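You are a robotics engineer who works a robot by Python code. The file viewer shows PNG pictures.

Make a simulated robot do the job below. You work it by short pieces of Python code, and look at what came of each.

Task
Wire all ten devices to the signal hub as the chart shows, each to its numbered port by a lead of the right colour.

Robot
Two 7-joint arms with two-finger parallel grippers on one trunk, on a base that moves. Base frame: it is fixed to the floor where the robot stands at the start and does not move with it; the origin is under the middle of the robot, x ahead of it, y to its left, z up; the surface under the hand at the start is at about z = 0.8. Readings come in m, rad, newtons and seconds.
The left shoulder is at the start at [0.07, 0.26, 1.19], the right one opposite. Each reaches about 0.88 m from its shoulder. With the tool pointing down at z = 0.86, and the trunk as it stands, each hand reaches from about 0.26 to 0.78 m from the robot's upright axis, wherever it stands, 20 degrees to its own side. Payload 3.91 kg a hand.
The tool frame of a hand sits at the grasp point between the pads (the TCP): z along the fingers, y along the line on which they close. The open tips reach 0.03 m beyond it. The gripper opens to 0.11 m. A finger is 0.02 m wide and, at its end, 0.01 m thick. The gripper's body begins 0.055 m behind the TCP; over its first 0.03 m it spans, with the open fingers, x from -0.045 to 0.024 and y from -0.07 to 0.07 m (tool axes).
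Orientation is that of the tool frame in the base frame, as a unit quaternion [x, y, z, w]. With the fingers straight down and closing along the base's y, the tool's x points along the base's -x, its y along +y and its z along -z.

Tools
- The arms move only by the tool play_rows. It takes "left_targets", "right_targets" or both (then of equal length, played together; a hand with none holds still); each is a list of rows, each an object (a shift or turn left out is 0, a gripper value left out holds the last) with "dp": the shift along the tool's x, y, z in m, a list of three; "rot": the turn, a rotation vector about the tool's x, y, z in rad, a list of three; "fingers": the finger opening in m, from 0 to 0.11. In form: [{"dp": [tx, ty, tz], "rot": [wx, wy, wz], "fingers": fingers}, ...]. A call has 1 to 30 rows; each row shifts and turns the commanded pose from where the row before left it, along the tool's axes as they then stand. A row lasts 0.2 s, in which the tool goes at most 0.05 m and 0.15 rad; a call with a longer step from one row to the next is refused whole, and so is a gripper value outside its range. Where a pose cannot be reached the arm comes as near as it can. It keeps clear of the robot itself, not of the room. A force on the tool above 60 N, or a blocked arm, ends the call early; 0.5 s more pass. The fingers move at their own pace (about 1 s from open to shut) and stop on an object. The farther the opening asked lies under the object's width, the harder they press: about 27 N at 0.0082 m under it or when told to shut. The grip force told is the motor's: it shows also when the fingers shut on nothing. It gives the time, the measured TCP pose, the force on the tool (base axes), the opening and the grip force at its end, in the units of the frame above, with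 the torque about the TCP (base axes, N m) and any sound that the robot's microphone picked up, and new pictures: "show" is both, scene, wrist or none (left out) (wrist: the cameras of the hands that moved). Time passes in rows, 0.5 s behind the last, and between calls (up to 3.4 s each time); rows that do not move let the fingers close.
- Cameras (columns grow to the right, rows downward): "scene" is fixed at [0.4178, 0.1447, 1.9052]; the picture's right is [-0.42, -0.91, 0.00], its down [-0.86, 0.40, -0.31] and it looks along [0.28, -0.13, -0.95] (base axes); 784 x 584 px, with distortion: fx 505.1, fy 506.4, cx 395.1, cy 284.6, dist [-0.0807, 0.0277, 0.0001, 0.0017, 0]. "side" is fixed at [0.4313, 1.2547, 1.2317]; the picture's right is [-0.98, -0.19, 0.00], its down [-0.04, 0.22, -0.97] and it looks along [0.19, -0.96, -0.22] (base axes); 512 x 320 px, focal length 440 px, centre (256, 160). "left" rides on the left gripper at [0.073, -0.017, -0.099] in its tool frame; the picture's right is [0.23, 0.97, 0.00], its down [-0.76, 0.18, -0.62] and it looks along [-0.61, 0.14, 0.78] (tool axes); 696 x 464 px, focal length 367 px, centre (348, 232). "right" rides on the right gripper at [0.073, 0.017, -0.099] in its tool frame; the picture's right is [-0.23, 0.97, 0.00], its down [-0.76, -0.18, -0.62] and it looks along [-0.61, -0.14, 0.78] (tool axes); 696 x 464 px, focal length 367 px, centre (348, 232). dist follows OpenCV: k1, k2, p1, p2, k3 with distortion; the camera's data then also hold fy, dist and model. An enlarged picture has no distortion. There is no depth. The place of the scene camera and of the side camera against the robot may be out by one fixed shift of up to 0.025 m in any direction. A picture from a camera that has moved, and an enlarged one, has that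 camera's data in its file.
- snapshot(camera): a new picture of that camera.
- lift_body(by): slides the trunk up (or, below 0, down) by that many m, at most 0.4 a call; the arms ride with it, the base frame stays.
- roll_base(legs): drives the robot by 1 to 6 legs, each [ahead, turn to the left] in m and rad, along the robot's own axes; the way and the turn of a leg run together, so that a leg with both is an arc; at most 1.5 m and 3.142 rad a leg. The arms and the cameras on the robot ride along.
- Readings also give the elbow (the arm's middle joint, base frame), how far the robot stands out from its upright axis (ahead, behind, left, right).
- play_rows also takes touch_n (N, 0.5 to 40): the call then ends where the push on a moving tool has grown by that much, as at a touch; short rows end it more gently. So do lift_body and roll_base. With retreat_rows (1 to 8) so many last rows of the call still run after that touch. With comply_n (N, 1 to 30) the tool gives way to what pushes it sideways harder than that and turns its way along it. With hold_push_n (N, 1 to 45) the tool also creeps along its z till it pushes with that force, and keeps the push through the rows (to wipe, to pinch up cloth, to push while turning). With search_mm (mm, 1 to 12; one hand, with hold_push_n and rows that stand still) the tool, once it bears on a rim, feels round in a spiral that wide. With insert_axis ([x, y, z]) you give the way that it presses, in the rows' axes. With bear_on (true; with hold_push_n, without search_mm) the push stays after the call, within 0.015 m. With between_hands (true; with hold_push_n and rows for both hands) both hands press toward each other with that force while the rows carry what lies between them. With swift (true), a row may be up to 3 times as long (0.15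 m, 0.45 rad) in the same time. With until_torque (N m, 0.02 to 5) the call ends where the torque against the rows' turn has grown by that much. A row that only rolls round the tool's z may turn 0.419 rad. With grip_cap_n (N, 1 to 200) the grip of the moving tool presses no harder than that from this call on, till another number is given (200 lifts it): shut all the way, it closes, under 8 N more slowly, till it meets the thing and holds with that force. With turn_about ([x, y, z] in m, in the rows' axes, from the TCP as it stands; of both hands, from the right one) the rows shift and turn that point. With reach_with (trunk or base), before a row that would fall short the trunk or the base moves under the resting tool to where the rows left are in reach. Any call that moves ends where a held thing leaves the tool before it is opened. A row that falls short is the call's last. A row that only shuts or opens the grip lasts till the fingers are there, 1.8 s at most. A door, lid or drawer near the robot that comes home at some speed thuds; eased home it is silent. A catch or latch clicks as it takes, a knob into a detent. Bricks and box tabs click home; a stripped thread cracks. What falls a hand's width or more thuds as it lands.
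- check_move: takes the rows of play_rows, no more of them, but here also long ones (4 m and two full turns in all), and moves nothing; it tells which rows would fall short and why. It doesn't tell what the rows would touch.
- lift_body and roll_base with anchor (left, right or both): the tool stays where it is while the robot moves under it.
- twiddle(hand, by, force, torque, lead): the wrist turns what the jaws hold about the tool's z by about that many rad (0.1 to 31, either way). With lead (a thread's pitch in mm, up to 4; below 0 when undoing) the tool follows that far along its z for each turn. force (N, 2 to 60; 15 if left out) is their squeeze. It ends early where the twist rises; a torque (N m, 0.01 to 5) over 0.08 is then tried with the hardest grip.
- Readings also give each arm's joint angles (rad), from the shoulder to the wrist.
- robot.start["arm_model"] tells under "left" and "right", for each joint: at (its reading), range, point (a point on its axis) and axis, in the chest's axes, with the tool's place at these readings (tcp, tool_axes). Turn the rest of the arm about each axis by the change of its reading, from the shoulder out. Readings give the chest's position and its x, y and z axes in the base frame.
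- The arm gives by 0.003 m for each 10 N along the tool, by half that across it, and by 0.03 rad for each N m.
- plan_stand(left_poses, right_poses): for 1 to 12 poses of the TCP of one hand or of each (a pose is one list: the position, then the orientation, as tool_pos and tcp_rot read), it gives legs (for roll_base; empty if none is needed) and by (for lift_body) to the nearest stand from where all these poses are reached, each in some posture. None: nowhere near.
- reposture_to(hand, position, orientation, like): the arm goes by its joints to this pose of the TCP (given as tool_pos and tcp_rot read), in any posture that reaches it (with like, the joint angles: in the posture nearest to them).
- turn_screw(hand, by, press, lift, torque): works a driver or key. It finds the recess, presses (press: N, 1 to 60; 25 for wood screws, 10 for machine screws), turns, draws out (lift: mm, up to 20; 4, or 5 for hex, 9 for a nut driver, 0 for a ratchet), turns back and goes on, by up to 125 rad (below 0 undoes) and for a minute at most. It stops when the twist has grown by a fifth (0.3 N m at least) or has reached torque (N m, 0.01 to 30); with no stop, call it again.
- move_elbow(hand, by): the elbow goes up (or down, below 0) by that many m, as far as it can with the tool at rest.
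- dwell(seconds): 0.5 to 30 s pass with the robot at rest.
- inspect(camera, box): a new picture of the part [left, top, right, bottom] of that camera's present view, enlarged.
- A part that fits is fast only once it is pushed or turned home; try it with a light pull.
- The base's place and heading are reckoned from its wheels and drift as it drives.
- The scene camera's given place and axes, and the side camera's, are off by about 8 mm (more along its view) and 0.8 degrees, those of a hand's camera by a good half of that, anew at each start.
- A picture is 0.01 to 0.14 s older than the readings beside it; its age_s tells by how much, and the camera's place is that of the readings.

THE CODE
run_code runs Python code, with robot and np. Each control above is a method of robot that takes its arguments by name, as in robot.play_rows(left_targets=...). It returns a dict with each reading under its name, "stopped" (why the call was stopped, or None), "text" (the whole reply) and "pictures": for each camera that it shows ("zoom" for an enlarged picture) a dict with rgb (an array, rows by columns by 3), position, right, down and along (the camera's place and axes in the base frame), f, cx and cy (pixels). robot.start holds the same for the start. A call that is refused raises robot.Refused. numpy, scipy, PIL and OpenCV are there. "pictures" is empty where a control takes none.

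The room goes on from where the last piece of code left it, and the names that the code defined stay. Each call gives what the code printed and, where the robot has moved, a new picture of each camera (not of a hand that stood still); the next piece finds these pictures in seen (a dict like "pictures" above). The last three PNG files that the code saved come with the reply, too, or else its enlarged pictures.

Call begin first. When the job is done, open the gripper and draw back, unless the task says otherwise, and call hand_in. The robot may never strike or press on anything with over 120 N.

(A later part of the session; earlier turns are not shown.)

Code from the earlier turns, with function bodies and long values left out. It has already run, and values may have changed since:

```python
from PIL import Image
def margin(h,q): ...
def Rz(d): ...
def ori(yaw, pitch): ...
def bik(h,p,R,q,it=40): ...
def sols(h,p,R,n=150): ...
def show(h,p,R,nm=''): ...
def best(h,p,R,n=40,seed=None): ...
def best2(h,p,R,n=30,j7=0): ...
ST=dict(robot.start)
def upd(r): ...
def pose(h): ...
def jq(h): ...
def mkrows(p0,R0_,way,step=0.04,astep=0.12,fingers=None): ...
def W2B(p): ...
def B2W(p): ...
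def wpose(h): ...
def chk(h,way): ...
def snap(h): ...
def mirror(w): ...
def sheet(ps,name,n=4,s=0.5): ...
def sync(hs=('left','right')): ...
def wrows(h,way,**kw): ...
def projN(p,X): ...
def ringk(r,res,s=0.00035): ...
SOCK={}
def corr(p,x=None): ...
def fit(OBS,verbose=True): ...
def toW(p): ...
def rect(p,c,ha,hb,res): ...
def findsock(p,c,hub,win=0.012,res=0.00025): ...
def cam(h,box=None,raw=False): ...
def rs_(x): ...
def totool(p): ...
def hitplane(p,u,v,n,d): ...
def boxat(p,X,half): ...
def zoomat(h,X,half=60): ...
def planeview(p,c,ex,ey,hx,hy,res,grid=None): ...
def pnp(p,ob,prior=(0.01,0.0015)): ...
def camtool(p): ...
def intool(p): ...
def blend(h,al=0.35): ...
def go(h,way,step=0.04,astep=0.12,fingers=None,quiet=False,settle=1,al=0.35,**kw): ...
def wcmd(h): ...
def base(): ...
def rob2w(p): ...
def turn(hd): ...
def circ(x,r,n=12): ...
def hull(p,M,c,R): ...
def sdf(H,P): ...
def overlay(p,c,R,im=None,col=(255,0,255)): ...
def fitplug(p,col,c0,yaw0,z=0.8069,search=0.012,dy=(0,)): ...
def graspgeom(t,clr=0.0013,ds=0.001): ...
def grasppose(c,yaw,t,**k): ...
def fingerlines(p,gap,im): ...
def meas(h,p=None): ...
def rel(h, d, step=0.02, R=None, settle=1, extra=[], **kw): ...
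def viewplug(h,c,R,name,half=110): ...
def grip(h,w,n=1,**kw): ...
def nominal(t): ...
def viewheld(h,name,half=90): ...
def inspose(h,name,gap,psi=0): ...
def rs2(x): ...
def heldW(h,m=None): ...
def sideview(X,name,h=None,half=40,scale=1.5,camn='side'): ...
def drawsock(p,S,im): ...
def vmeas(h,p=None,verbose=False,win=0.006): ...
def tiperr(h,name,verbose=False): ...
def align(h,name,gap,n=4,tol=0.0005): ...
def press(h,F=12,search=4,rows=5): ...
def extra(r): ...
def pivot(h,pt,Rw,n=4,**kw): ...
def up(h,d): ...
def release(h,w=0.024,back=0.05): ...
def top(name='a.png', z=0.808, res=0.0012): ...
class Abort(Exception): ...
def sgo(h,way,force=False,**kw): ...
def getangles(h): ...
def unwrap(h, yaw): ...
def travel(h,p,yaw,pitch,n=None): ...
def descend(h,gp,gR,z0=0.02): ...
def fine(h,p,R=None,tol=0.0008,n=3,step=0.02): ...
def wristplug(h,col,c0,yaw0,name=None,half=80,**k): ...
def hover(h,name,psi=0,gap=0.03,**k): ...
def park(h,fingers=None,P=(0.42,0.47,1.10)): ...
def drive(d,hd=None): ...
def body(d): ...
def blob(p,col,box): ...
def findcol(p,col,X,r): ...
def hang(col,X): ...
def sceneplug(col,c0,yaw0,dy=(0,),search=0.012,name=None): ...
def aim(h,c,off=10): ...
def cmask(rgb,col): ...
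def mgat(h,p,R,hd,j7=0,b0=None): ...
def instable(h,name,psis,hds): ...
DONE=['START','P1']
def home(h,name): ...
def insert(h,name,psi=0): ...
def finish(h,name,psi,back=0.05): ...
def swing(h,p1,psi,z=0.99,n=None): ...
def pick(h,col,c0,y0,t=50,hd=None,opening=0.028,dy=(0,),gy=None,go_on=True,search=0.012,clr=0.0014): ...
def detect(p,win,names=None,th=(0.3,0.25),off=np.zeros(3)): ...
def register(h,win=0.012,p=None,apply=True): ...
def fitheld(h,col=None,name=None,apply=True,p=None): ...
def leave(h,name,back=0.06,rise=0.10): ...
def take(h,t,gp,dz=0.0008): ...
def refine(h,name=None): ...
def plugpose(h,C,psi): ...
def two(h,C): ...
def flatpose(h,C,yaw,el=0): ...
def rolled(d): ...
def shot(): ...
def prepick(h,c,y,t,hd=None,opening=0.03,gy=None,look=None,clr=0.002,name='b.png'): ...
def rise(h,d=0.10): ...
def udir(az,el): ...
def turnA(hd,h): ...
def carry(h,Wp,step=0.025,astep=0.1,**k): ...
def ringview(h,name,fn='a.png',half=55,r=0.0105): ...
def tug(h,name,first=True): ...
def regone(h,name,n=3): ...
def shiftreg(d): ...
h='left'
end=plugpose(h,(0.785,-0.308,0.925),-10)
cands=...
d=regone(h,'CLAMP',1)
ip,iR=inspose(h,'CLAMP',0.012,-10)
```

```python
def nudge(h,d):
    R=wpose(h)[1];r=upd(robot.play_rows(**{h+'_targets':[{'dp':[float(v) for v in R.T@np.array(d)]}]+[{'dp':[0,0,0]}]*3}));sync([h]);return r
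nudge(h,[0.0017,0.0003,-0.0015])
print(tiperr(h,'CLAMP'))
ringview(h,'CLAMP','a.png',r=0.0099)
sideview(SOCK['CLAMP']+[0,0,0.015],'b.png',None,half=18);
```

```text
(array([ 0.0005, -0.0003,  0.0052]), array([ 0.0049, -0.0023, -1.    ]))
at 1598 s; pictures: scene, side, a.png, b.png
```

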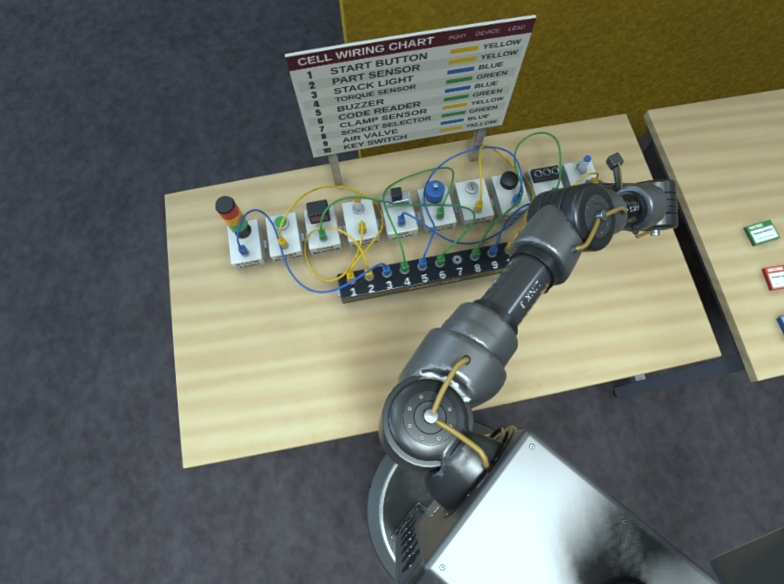

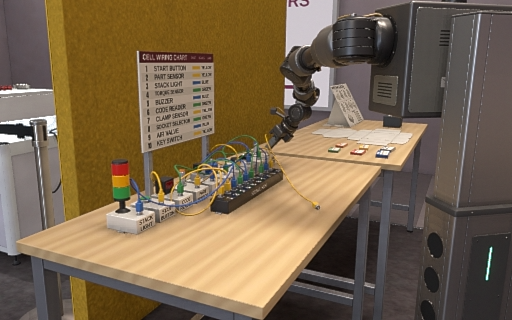

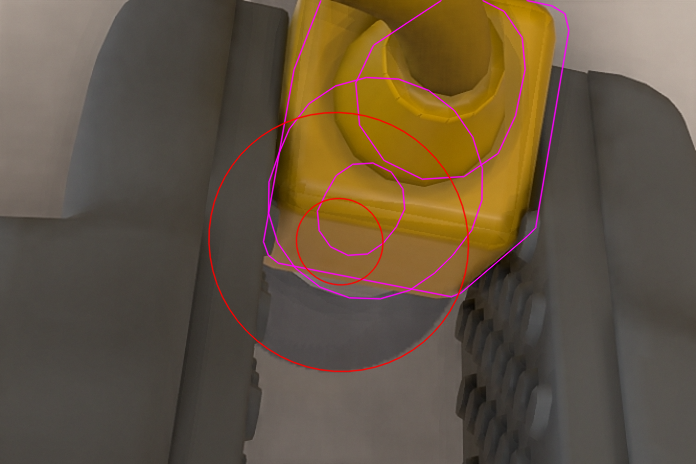

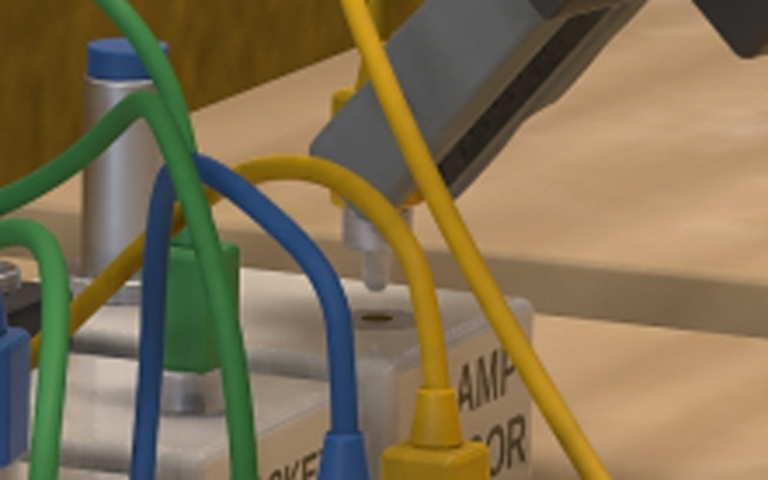

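```python
nudge(h,[0,-0.0003,-0.0015])
r=press(h,F=9,search=0,rows=9);e,ax=tiperr(h,'CLAMP');print('pre-push',(e*1000).round(1),ax.round(3),ST[h+'_force'],extra(r))
assert e[2]<-0.0018
ok,e=home(h,'CLAMP')
assert ok
leave(h,'CLAMP',back=0.06,rise=0.12)
sgo(h,[(np.array([0.70,-0.15,1.11]),ori(165,-25))],step=0.04)
turn(-20);park(h);turn(0);top();print(DONE)
```

```text
pre-push [ 0.   0.  -4.7] [ 0.01   0.001 -1.   ] [-1.0, 0.2, 7.3] 
push 16 [ 0.1  1.4 -9.2] [ 0.019 -0.002 -1.   ] [0.6, -0.1, 15.7] heard: snap
tug [-0.13, 0.5, -2.24] tip [ 0.3 -0.4 -9.7] 
released 0.0239 [0.1, 0.4, -0.2] 
clear [0.0, 0.8, -0.4] 
base (array([0.1341, 0.0991]), np.float64(-19.09398202922175))
base (array([0.1335, 0.0984]), np.float64(0.15739988717391462))
['START', 'P1', 'P9', 'AIR', 'PART', 'P2', 'CODE', 'P6', 'P3', 'STACK', 'P4', 'TORQUE', 'P5', 'BUZZER', 'P10', 'KEY', 'P8', 'SELECT', 'CLAMP']
at 1622 s; pictures: scene, right, left, side, a.png
```

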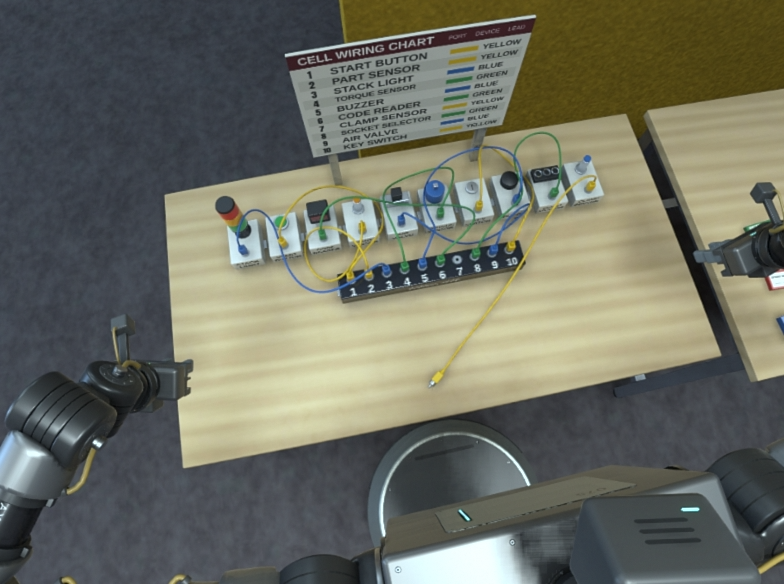

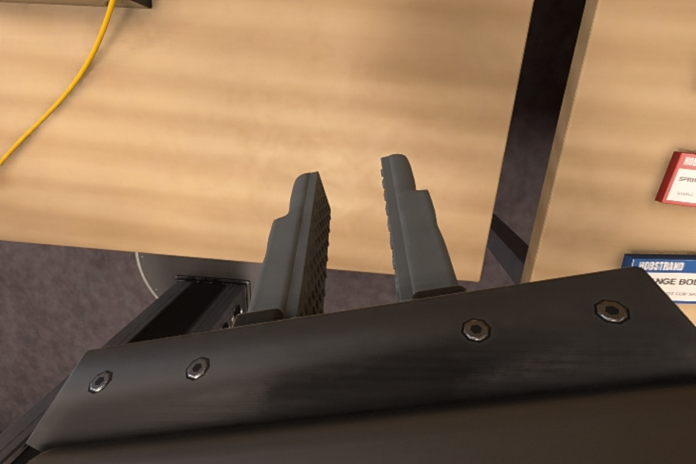

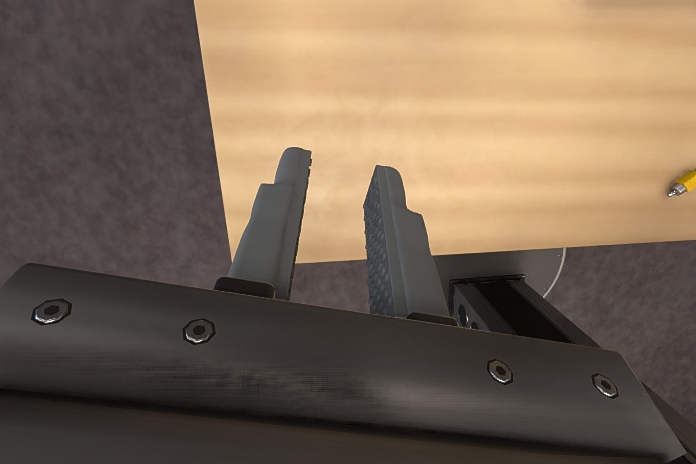

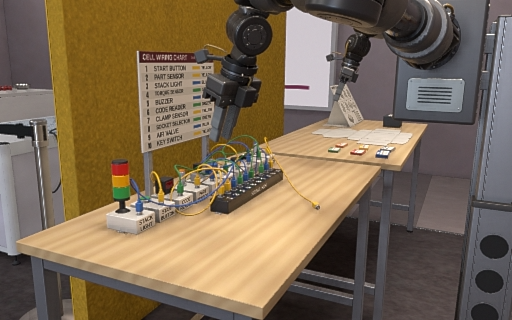

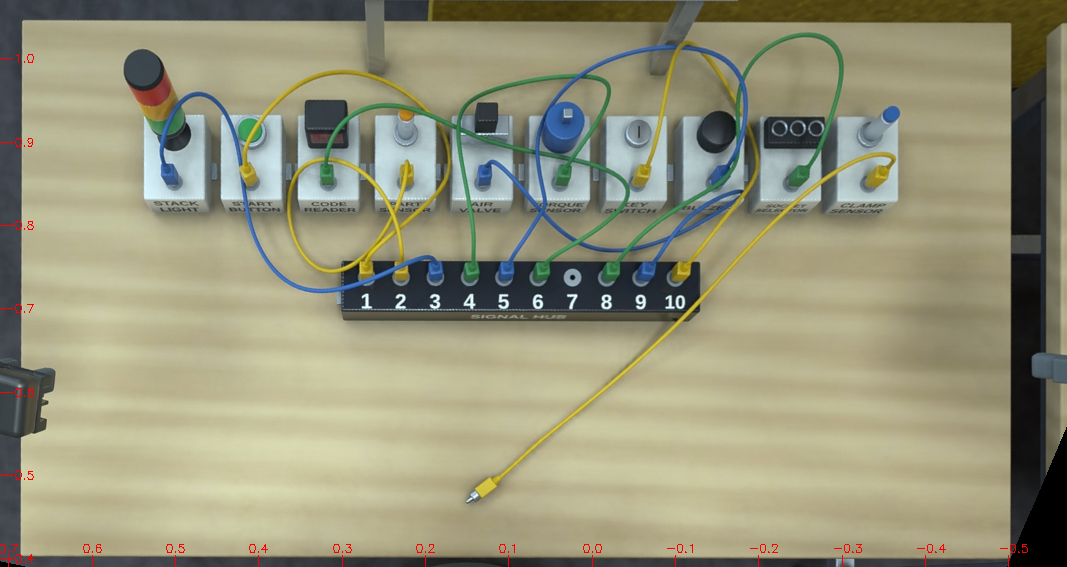

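```python
h='right'
c,y,q=sceneplug('Y',(0.485,0.127),128,dy=(-6,0,6),name='a.png');print(c,y,q)
gp,gR=grasppose(c,y,48,clr=0.0014)
print([round(float(mgat(h,gp,gR,hd,-.3)),2) for hd in(-10,0,10)])
sgo(h,travel(h,np.array([0.66,0.03,1.06]),180,-25),fingers=0.028,step=0.05,astep=0.15)
assert register(h,win=0.018) is not None
sync()
sgo(h,travel(h,np.array([0.475,0.135,0.92]),y+10,0),step=0.04,astep=0.13,settle=2)
c2,y2,q2=wristplug(h,'Y',c,y,name='b.png',half=70);print(c2,y2,q2,(c2-c)*1000)
```

```text
[0.4857 0.1264 0.8076] 126.5983900855496 0.9374165613530188
[0.49, 0.71, 0.76]
register ['P7'] shift mm [1.1 8.  0. ] yaw 0.01 px 0.00 
[0.4843 0.1315 0.8069] 126.4483074047523 0.9654671699130801 [-1.3714  5.0496 -0.7   ]
at 1627 s; pictures: scene, right, side, a.png, b.png
```

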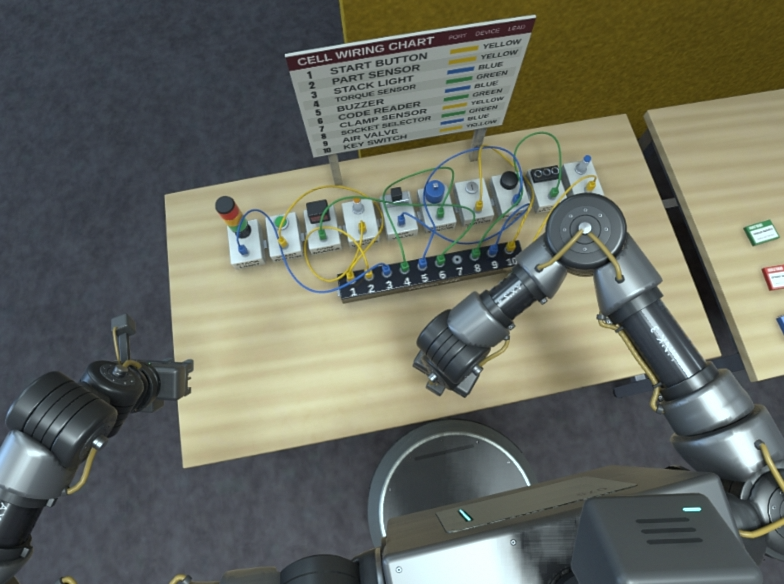

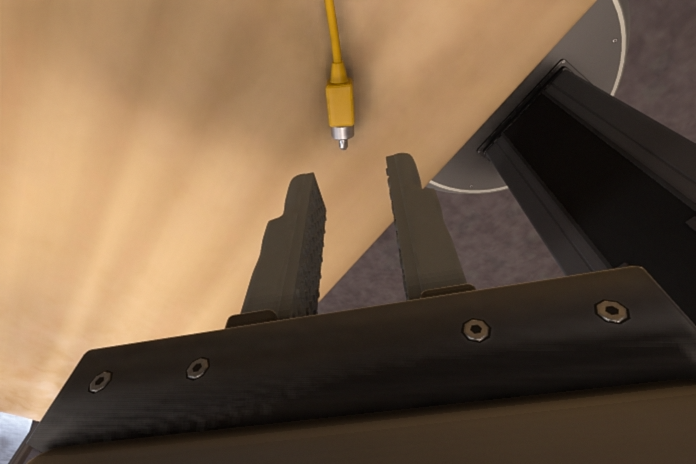

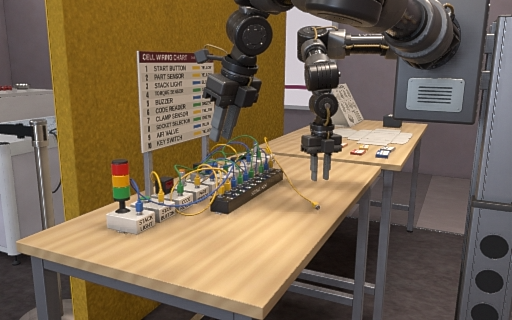

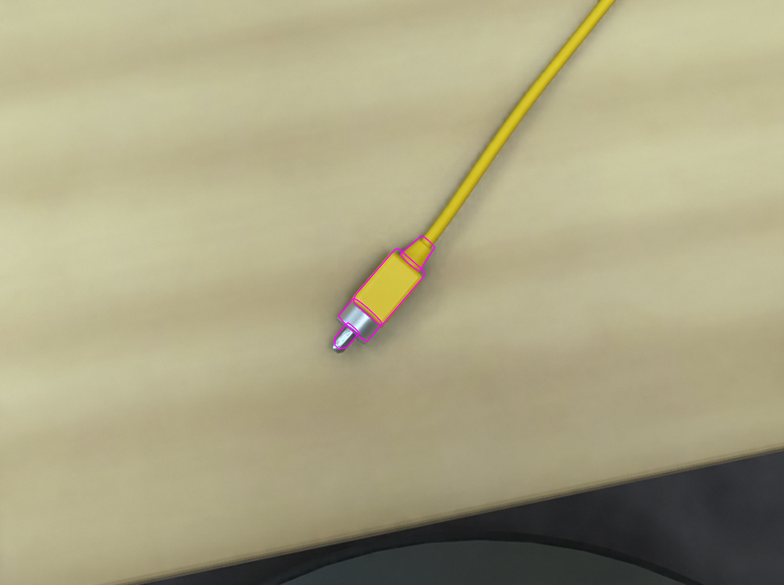

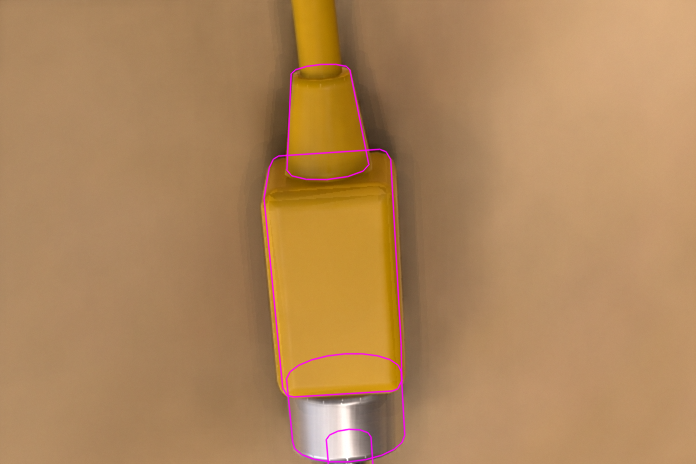

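```python
gp,gR=grasppose(c2,y2,48,clr=0.0014)
sgo(h,travel(h,gp+[0,0,0.07],y2,48)+[(gp+[0,0,0.025],gR)],step=0.03,astep=0.12)
descend(h,gp,gR);viewplug(h,c2,Rz(y2),'b.png')
sideview(c,'a.png',half=25);print('elbow',B2W(ST['right_elbow']))
```

```text
at grasp, err mm [-0.6 -0.1 -0.7] F [-0.1, -0.2, -0.1]
elbow [ 0.5404 -0.2401  1.1247]
at 1634 s; pictures: scene, right, side, b.png, a.png
```

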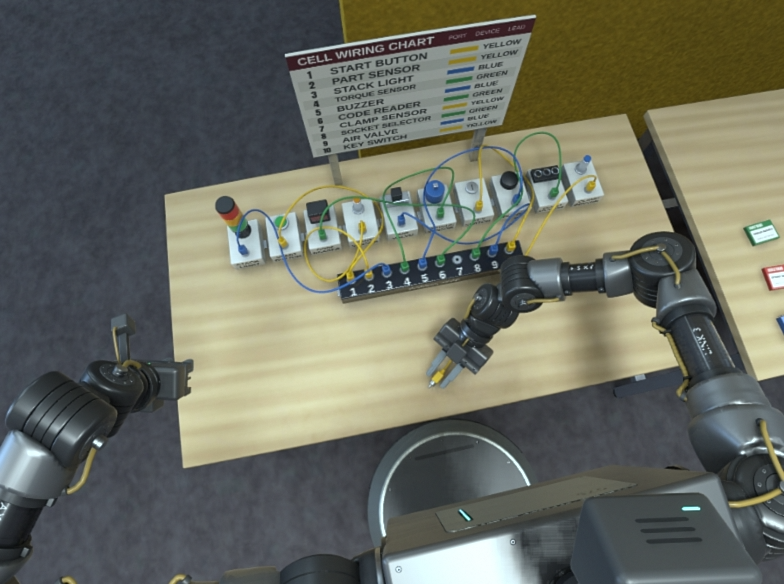

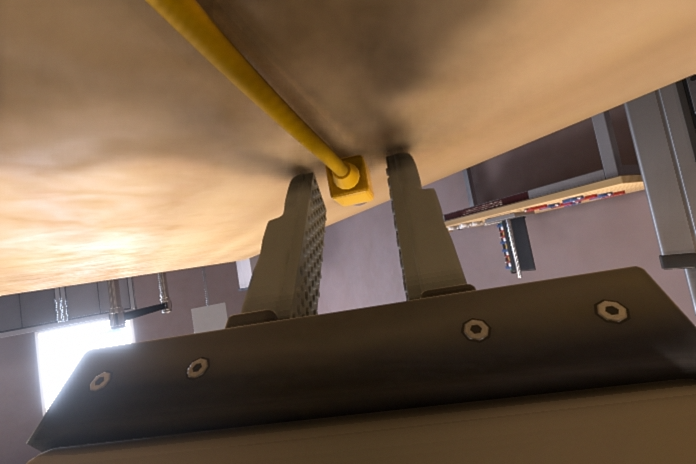

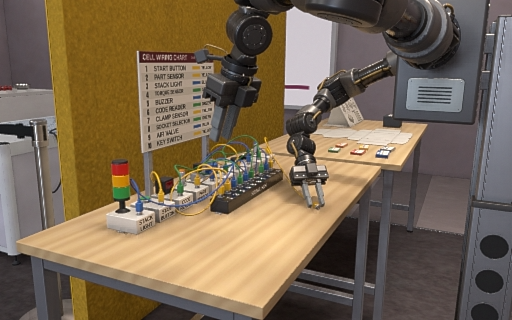

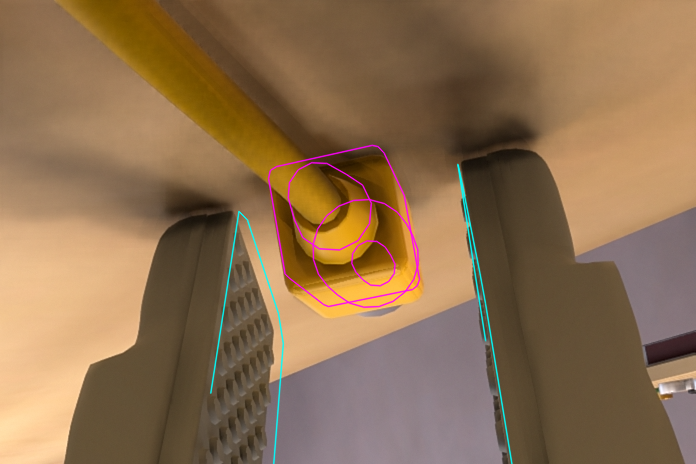

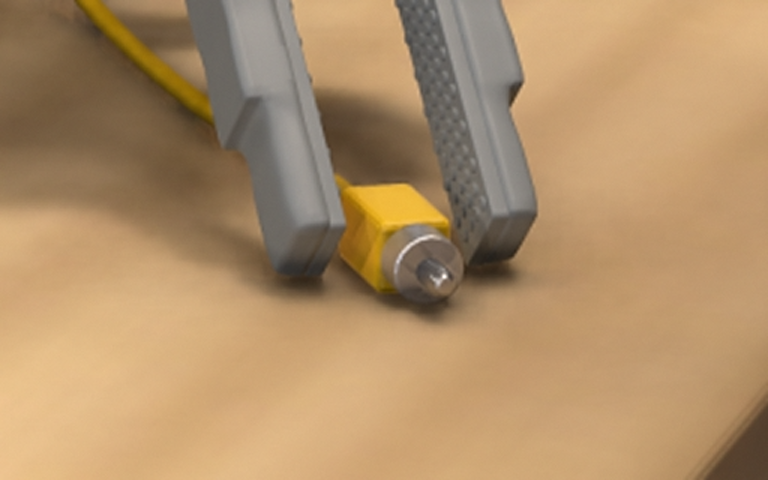

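```python
take(h,48,gp)
carry(h,[((0.54,0.10,0.93),135,-20),((0.61,0.07,0.95),158,-55)],step=0.018)
sgo(h,[plugpose(h,(0.672,0.035,0.93),0)],step=0.018,astep=0.08,settle=2)
register(h,win=0.008)
refine(h,'a.png')
sideview(np.array([0.70,-0.05,0.90]),'b.png',h,half=55);
```

```text
grip 0.0139 27.3 [0.7, -0.3, 0.1]
lifted 0.0139 [-0.5, 0.1, -0.5]
carried [0.611 0.073 0.947] [-0.4, -0.2, 0.1] mg 0.32
register ['P7'] shift mm [ 1.9 -0.2  0. ] yaw -0.00 px 0.00 
held fit dy -0.71 dz 0.53 pitch -2.2 scores 0.52 0.68
at 1641 s; pictures: scene, right, side, a.png, b.png
```

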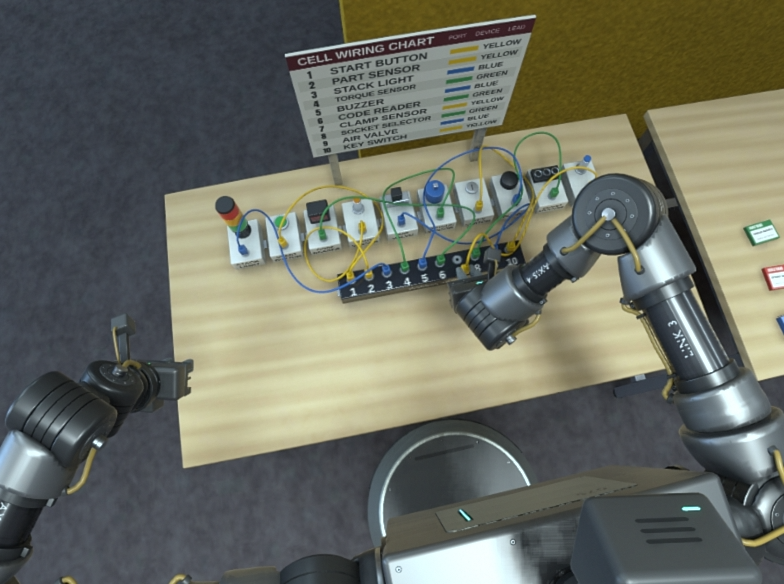

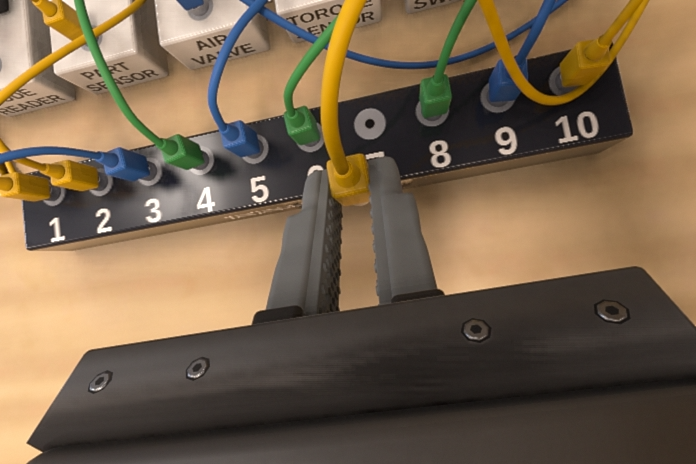

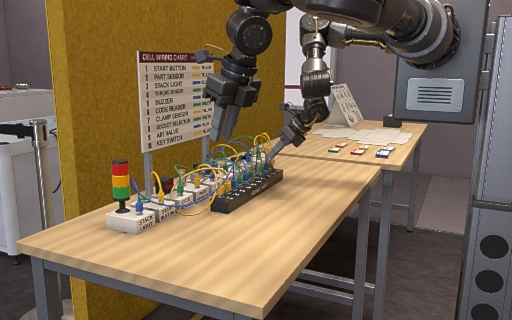

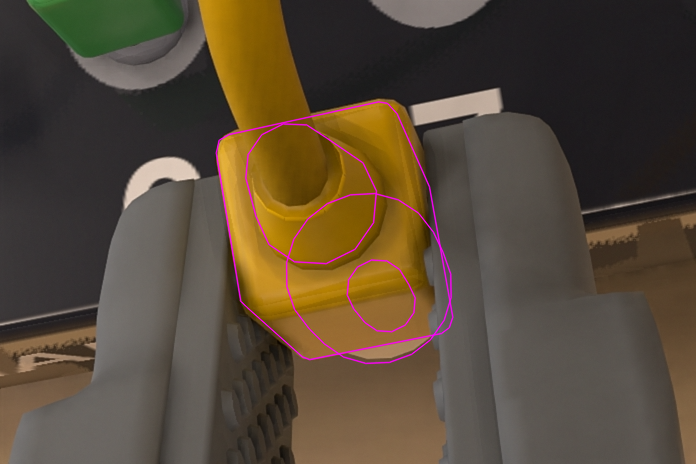

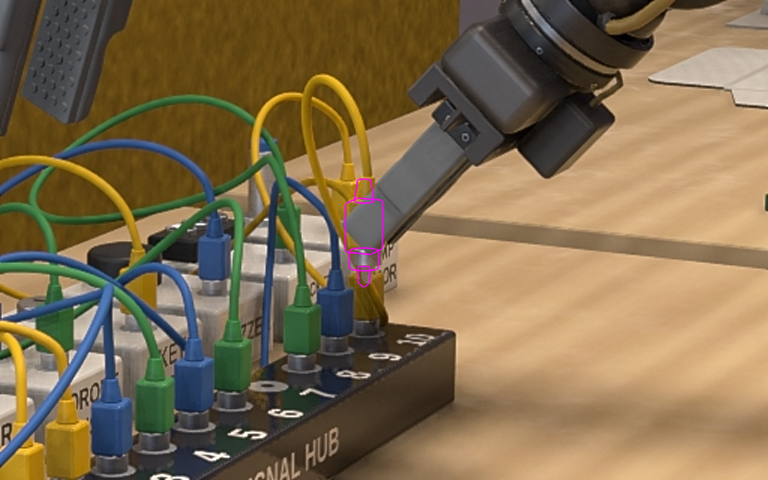

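```python
sgo(h,[plugpose(h,(0.692,0.030,0.905),0)],step=0.012,astep=0.08,settle=2)
d=regone(h,'P7',1);print(d*1000)
shiftreg(0.5*d)
ip,iR=inspose(h,'P7',0.010,0)
sgo(h,[(ip+[0,0,0.02],iR),(ip,iR)],step=0.01,astep=0.06,settle=2)
print(tiperr(h,'P7'),ST[h+'_force'])
ringview(h,'P7','a.png',r=0.0099)
sideview(SOCK['P7']+[0,0,0.015],'b.png',h,half=20);
```

```text
[-0.18 -0.37  0.  ] [-0.21 -0.43 -0.29] [0.71 0.92]
[-0.2843 -0.587  -0.1446]
(array([-0.0001, -0.0003,  0.0095]), array([-0.0044, -0.002 , -1.    ])) [0.7, 0.8, 0.1]
at 1645 s; pictures: scene, right, side, a.png, b.png
```

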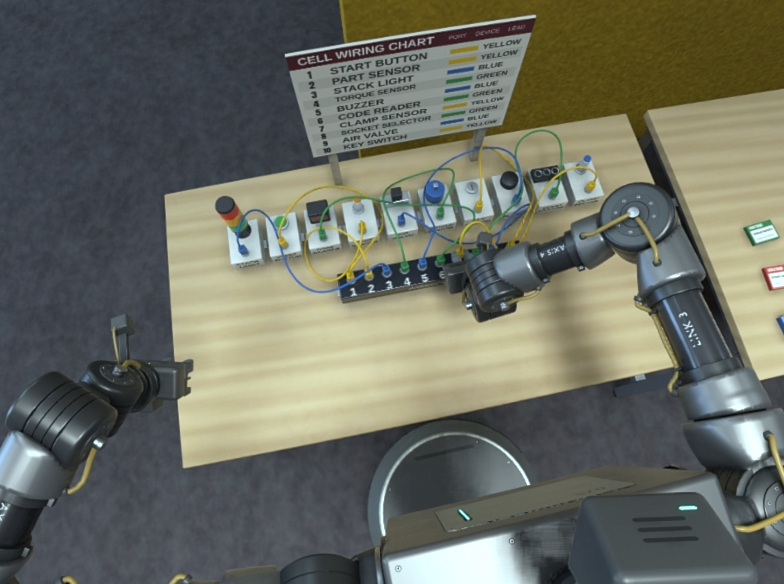

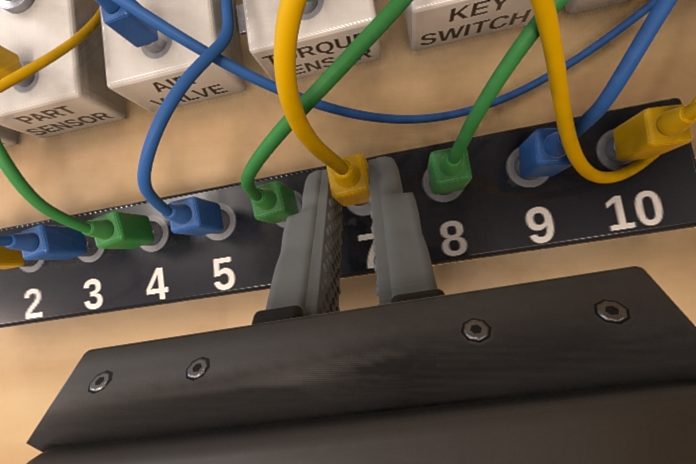

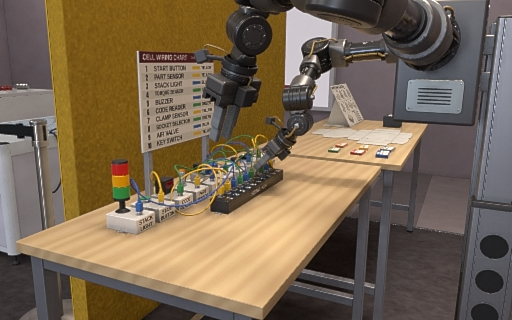

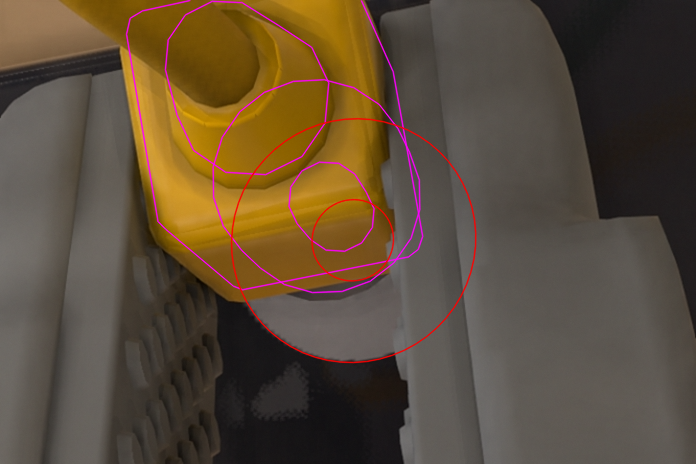

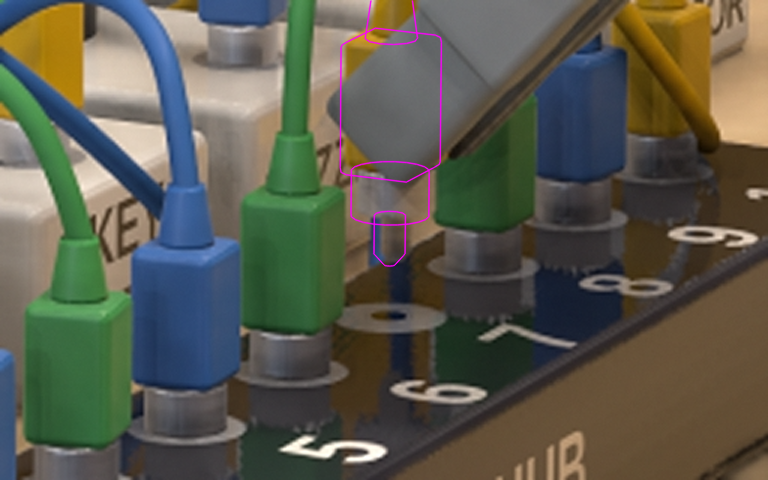

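```python
nudge(h,[0.0004,0,-0.006])
r=press(h,F=9,search=0,rows=9);e,ax=tiperr(h,'P7');print('pre-push',(e*1000).round(1),ax.round(3),ST[h+'_force'],extra(r))
assert e[2]<-0.0018
ok,e=home(h,'P7')
assert ok
leave(h,'P7',back=0.06,rise=0.10)
park(h);top();print(DONE,len(DONE))
```

```text
pre-push [ 0.3  1.2 -4.6] [ 0.01   0.003 -1.   ] [3.2, 1.5, 6.9] 
push 16 [ 1.   0.9 -9.2] [ 0.018  0.002 -1.   ] [3.2, 2.2, 15.1] heard: snap
tug [4.57, 2.39, -3.87] tip [ 0.6  0.9 -9.9] 
released 0.0239 [0.7, 0.5, -0.4] 
clear [0.5, -0.8, 0.5] 
['START', 'P1', 'P9', 'AIR', 'PART', 'P2', 'CODE', 'P6', 'P3', 'STACK', 'P4', 'TORQUE', 'P5', 'BUZZER', 'P10', 'KEY', 'P8', 'SELECT', 'CLAMP', 'P7'] 20
at 1662 s; pictures: scene, right, side, a.png
```

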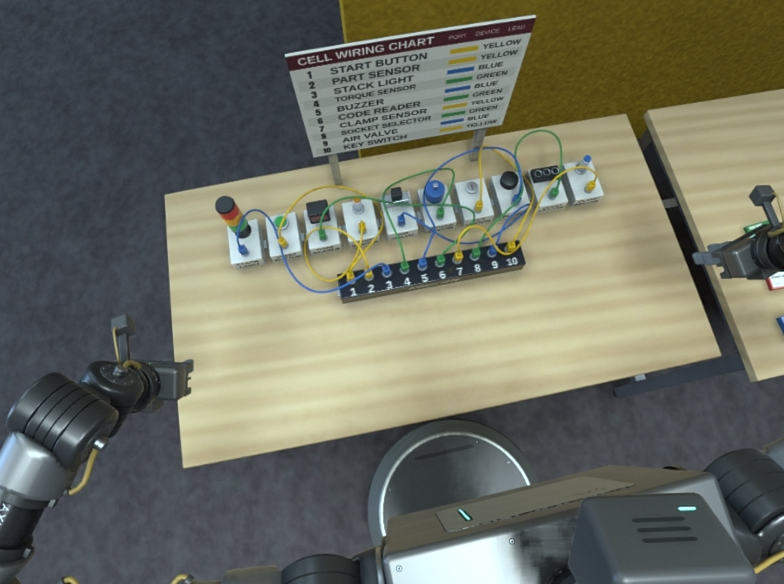

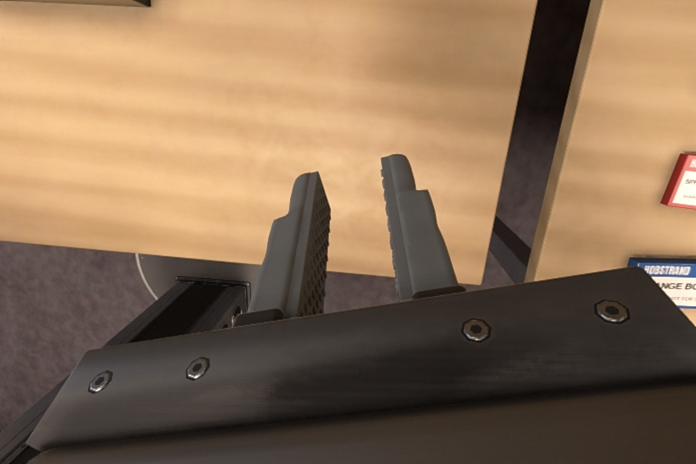

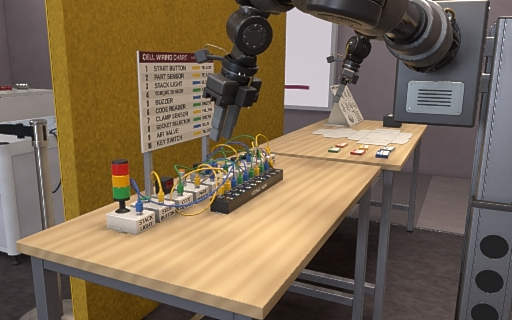

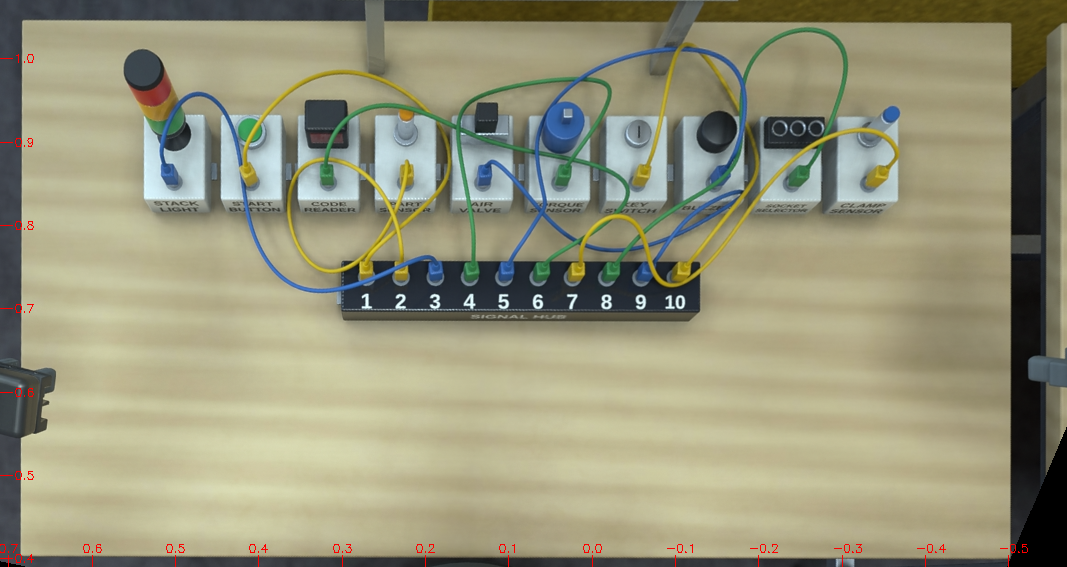

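```python
p=robot.inspect(camera='scene',box=[280,10,550,165])['pictures']['zoom'];Image.fromarray(p['rgb']).save('a.png')
im1=sideview(np.array([0.726,0.10,0.865]),None,half=42)
im2=sideview(np.array([0.836,0.30,0.865]),None,half=52)
im3=sideview(np.array([0.836,-0.12,0.865]),None,half=30)
Image.fromarray(np.vstack([im1,im2,im3])).save('b.png')
pl=robot.inspect(camera='scene',box=[215,130,440,310])['pictures']['zoom']['rgb'];pr=robot.inspect(camera='scene',box=[385,115,610,295])['pictures']['zoom']['rgb']
Image.fromarray(np.hstack([pl,pr])).save('c.png')
```

```text
at 1662 s; pictures: a.png, b.png, c.png
```

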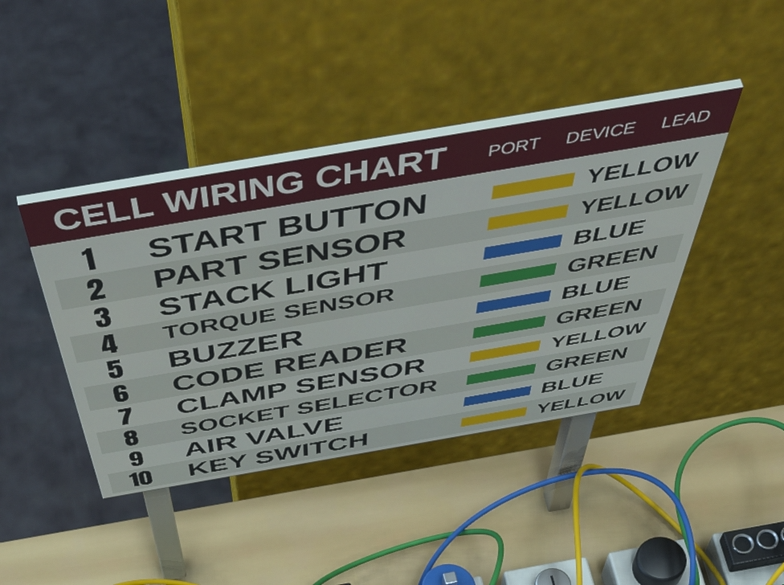

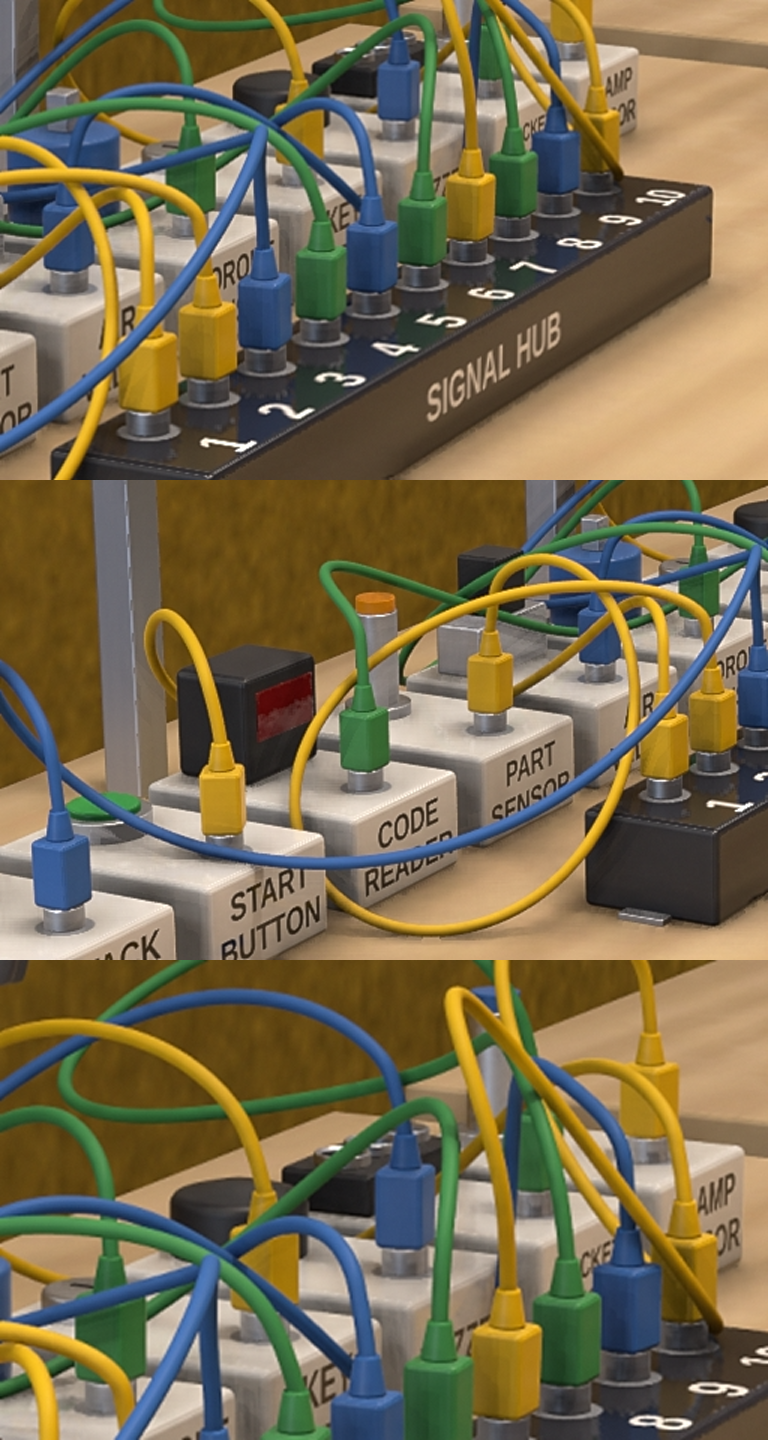

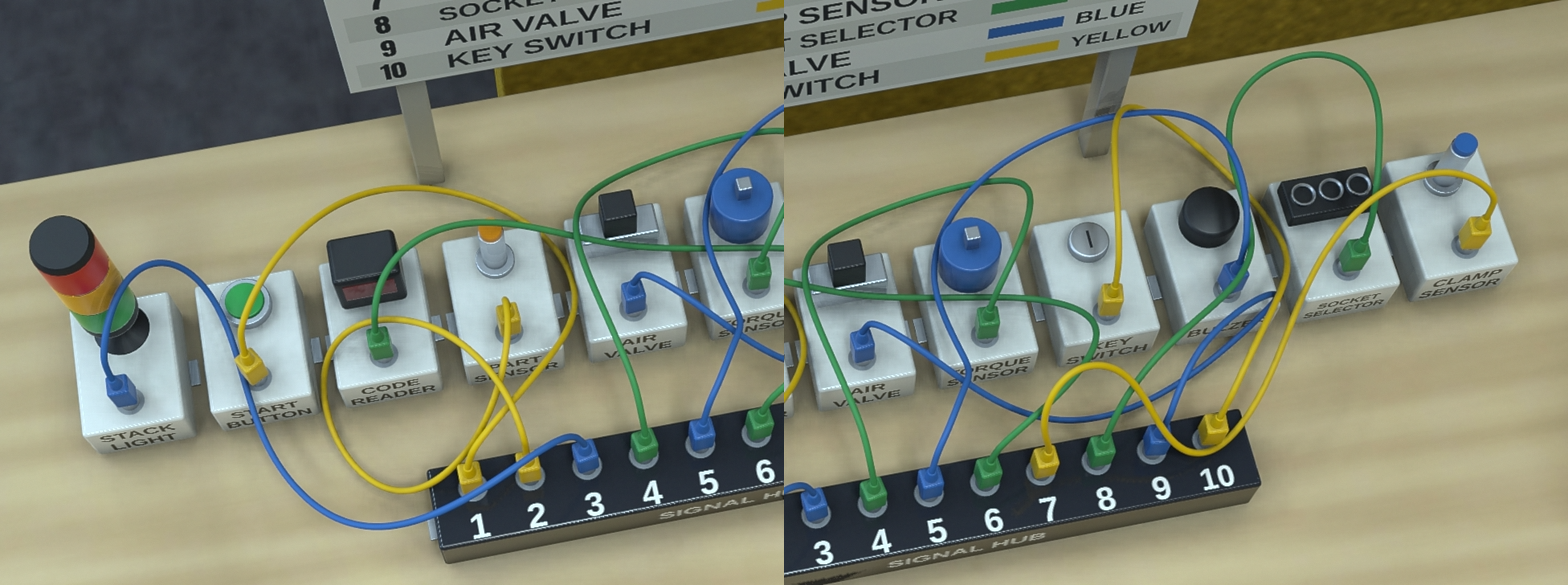

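```python
r=upd(robot.play_rows(left_targets=[{'fingers':0.08},{'dp':[0,0,0]}],right_targets=[{'fingers':0.08},{'dp':[0,0,0]}]))
drive(-0.12)
r=upd(robot.dwell(seconds=5));print(extra(r),ST['left_finger_gap'],ST['right_finger_gap'],wpose('left')[0],wpose('right')[0])
top('a.png')
im1=sideview(np.array([0.726,0.10,0.865]),'b.png',half=42)
```

```text
base (array([0.0152, 0.1055]), np.float64(0.39427494506655947)) 
 0.08 0.0806 [0.4342 0.5755 1.0987] [ 0.4364 -0.3593  1.0989]
at 1670 s; pictures: scene, right, left, side, a.png, b.png
```

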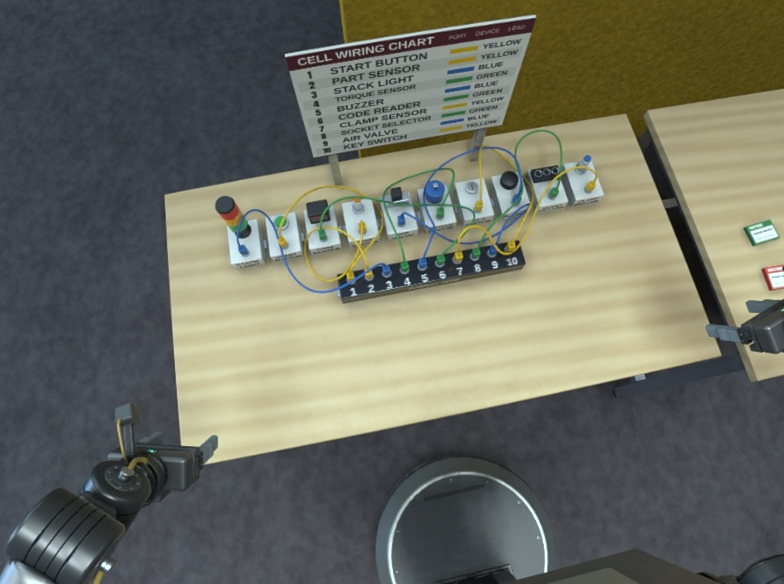

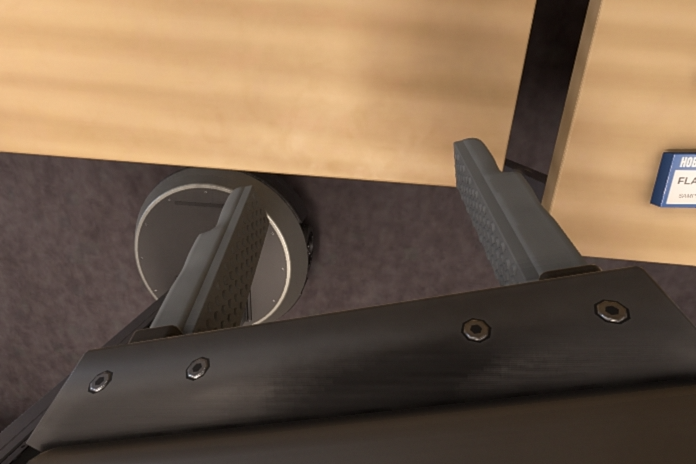

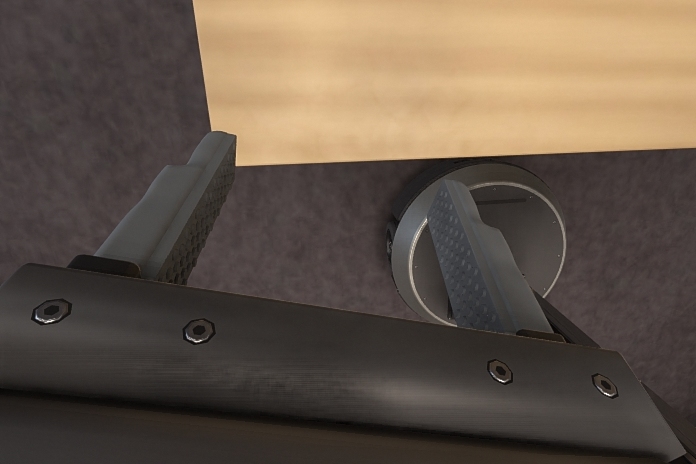

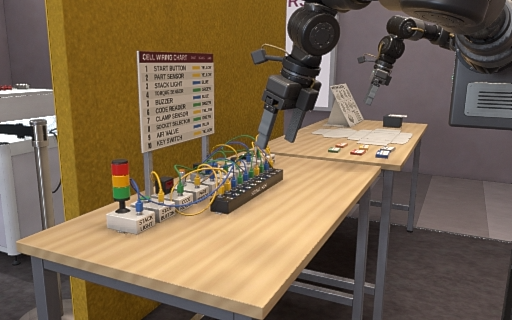

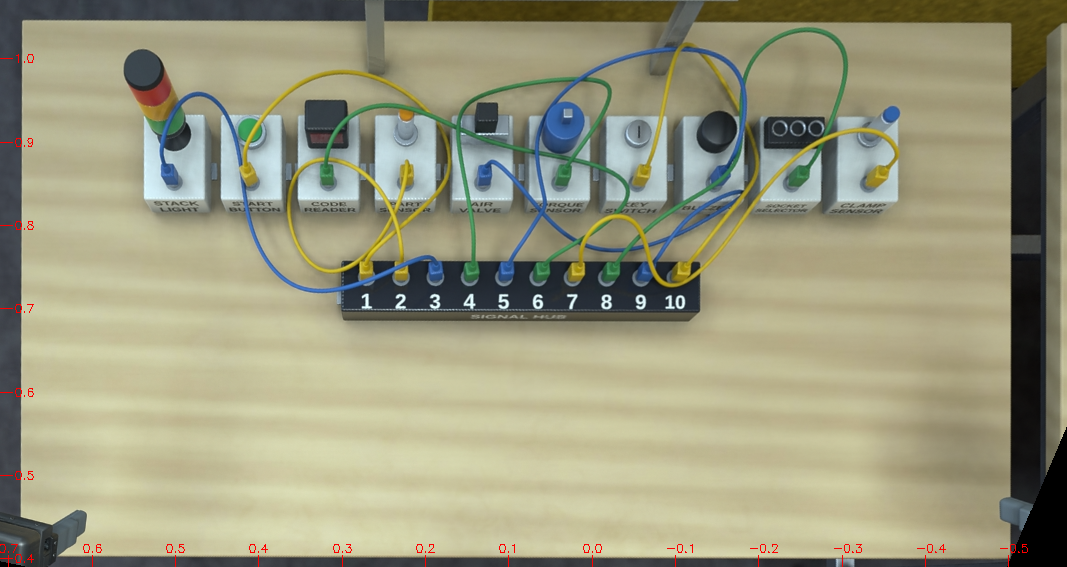

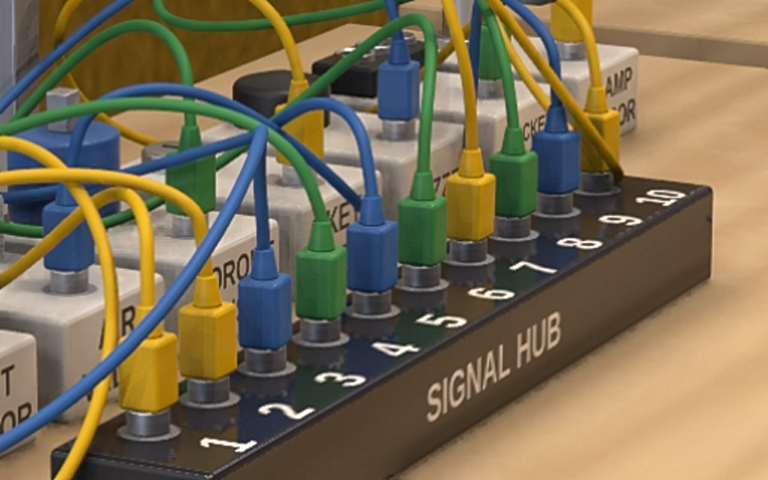

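Request:
hand_in()

```text
Handed in.
```

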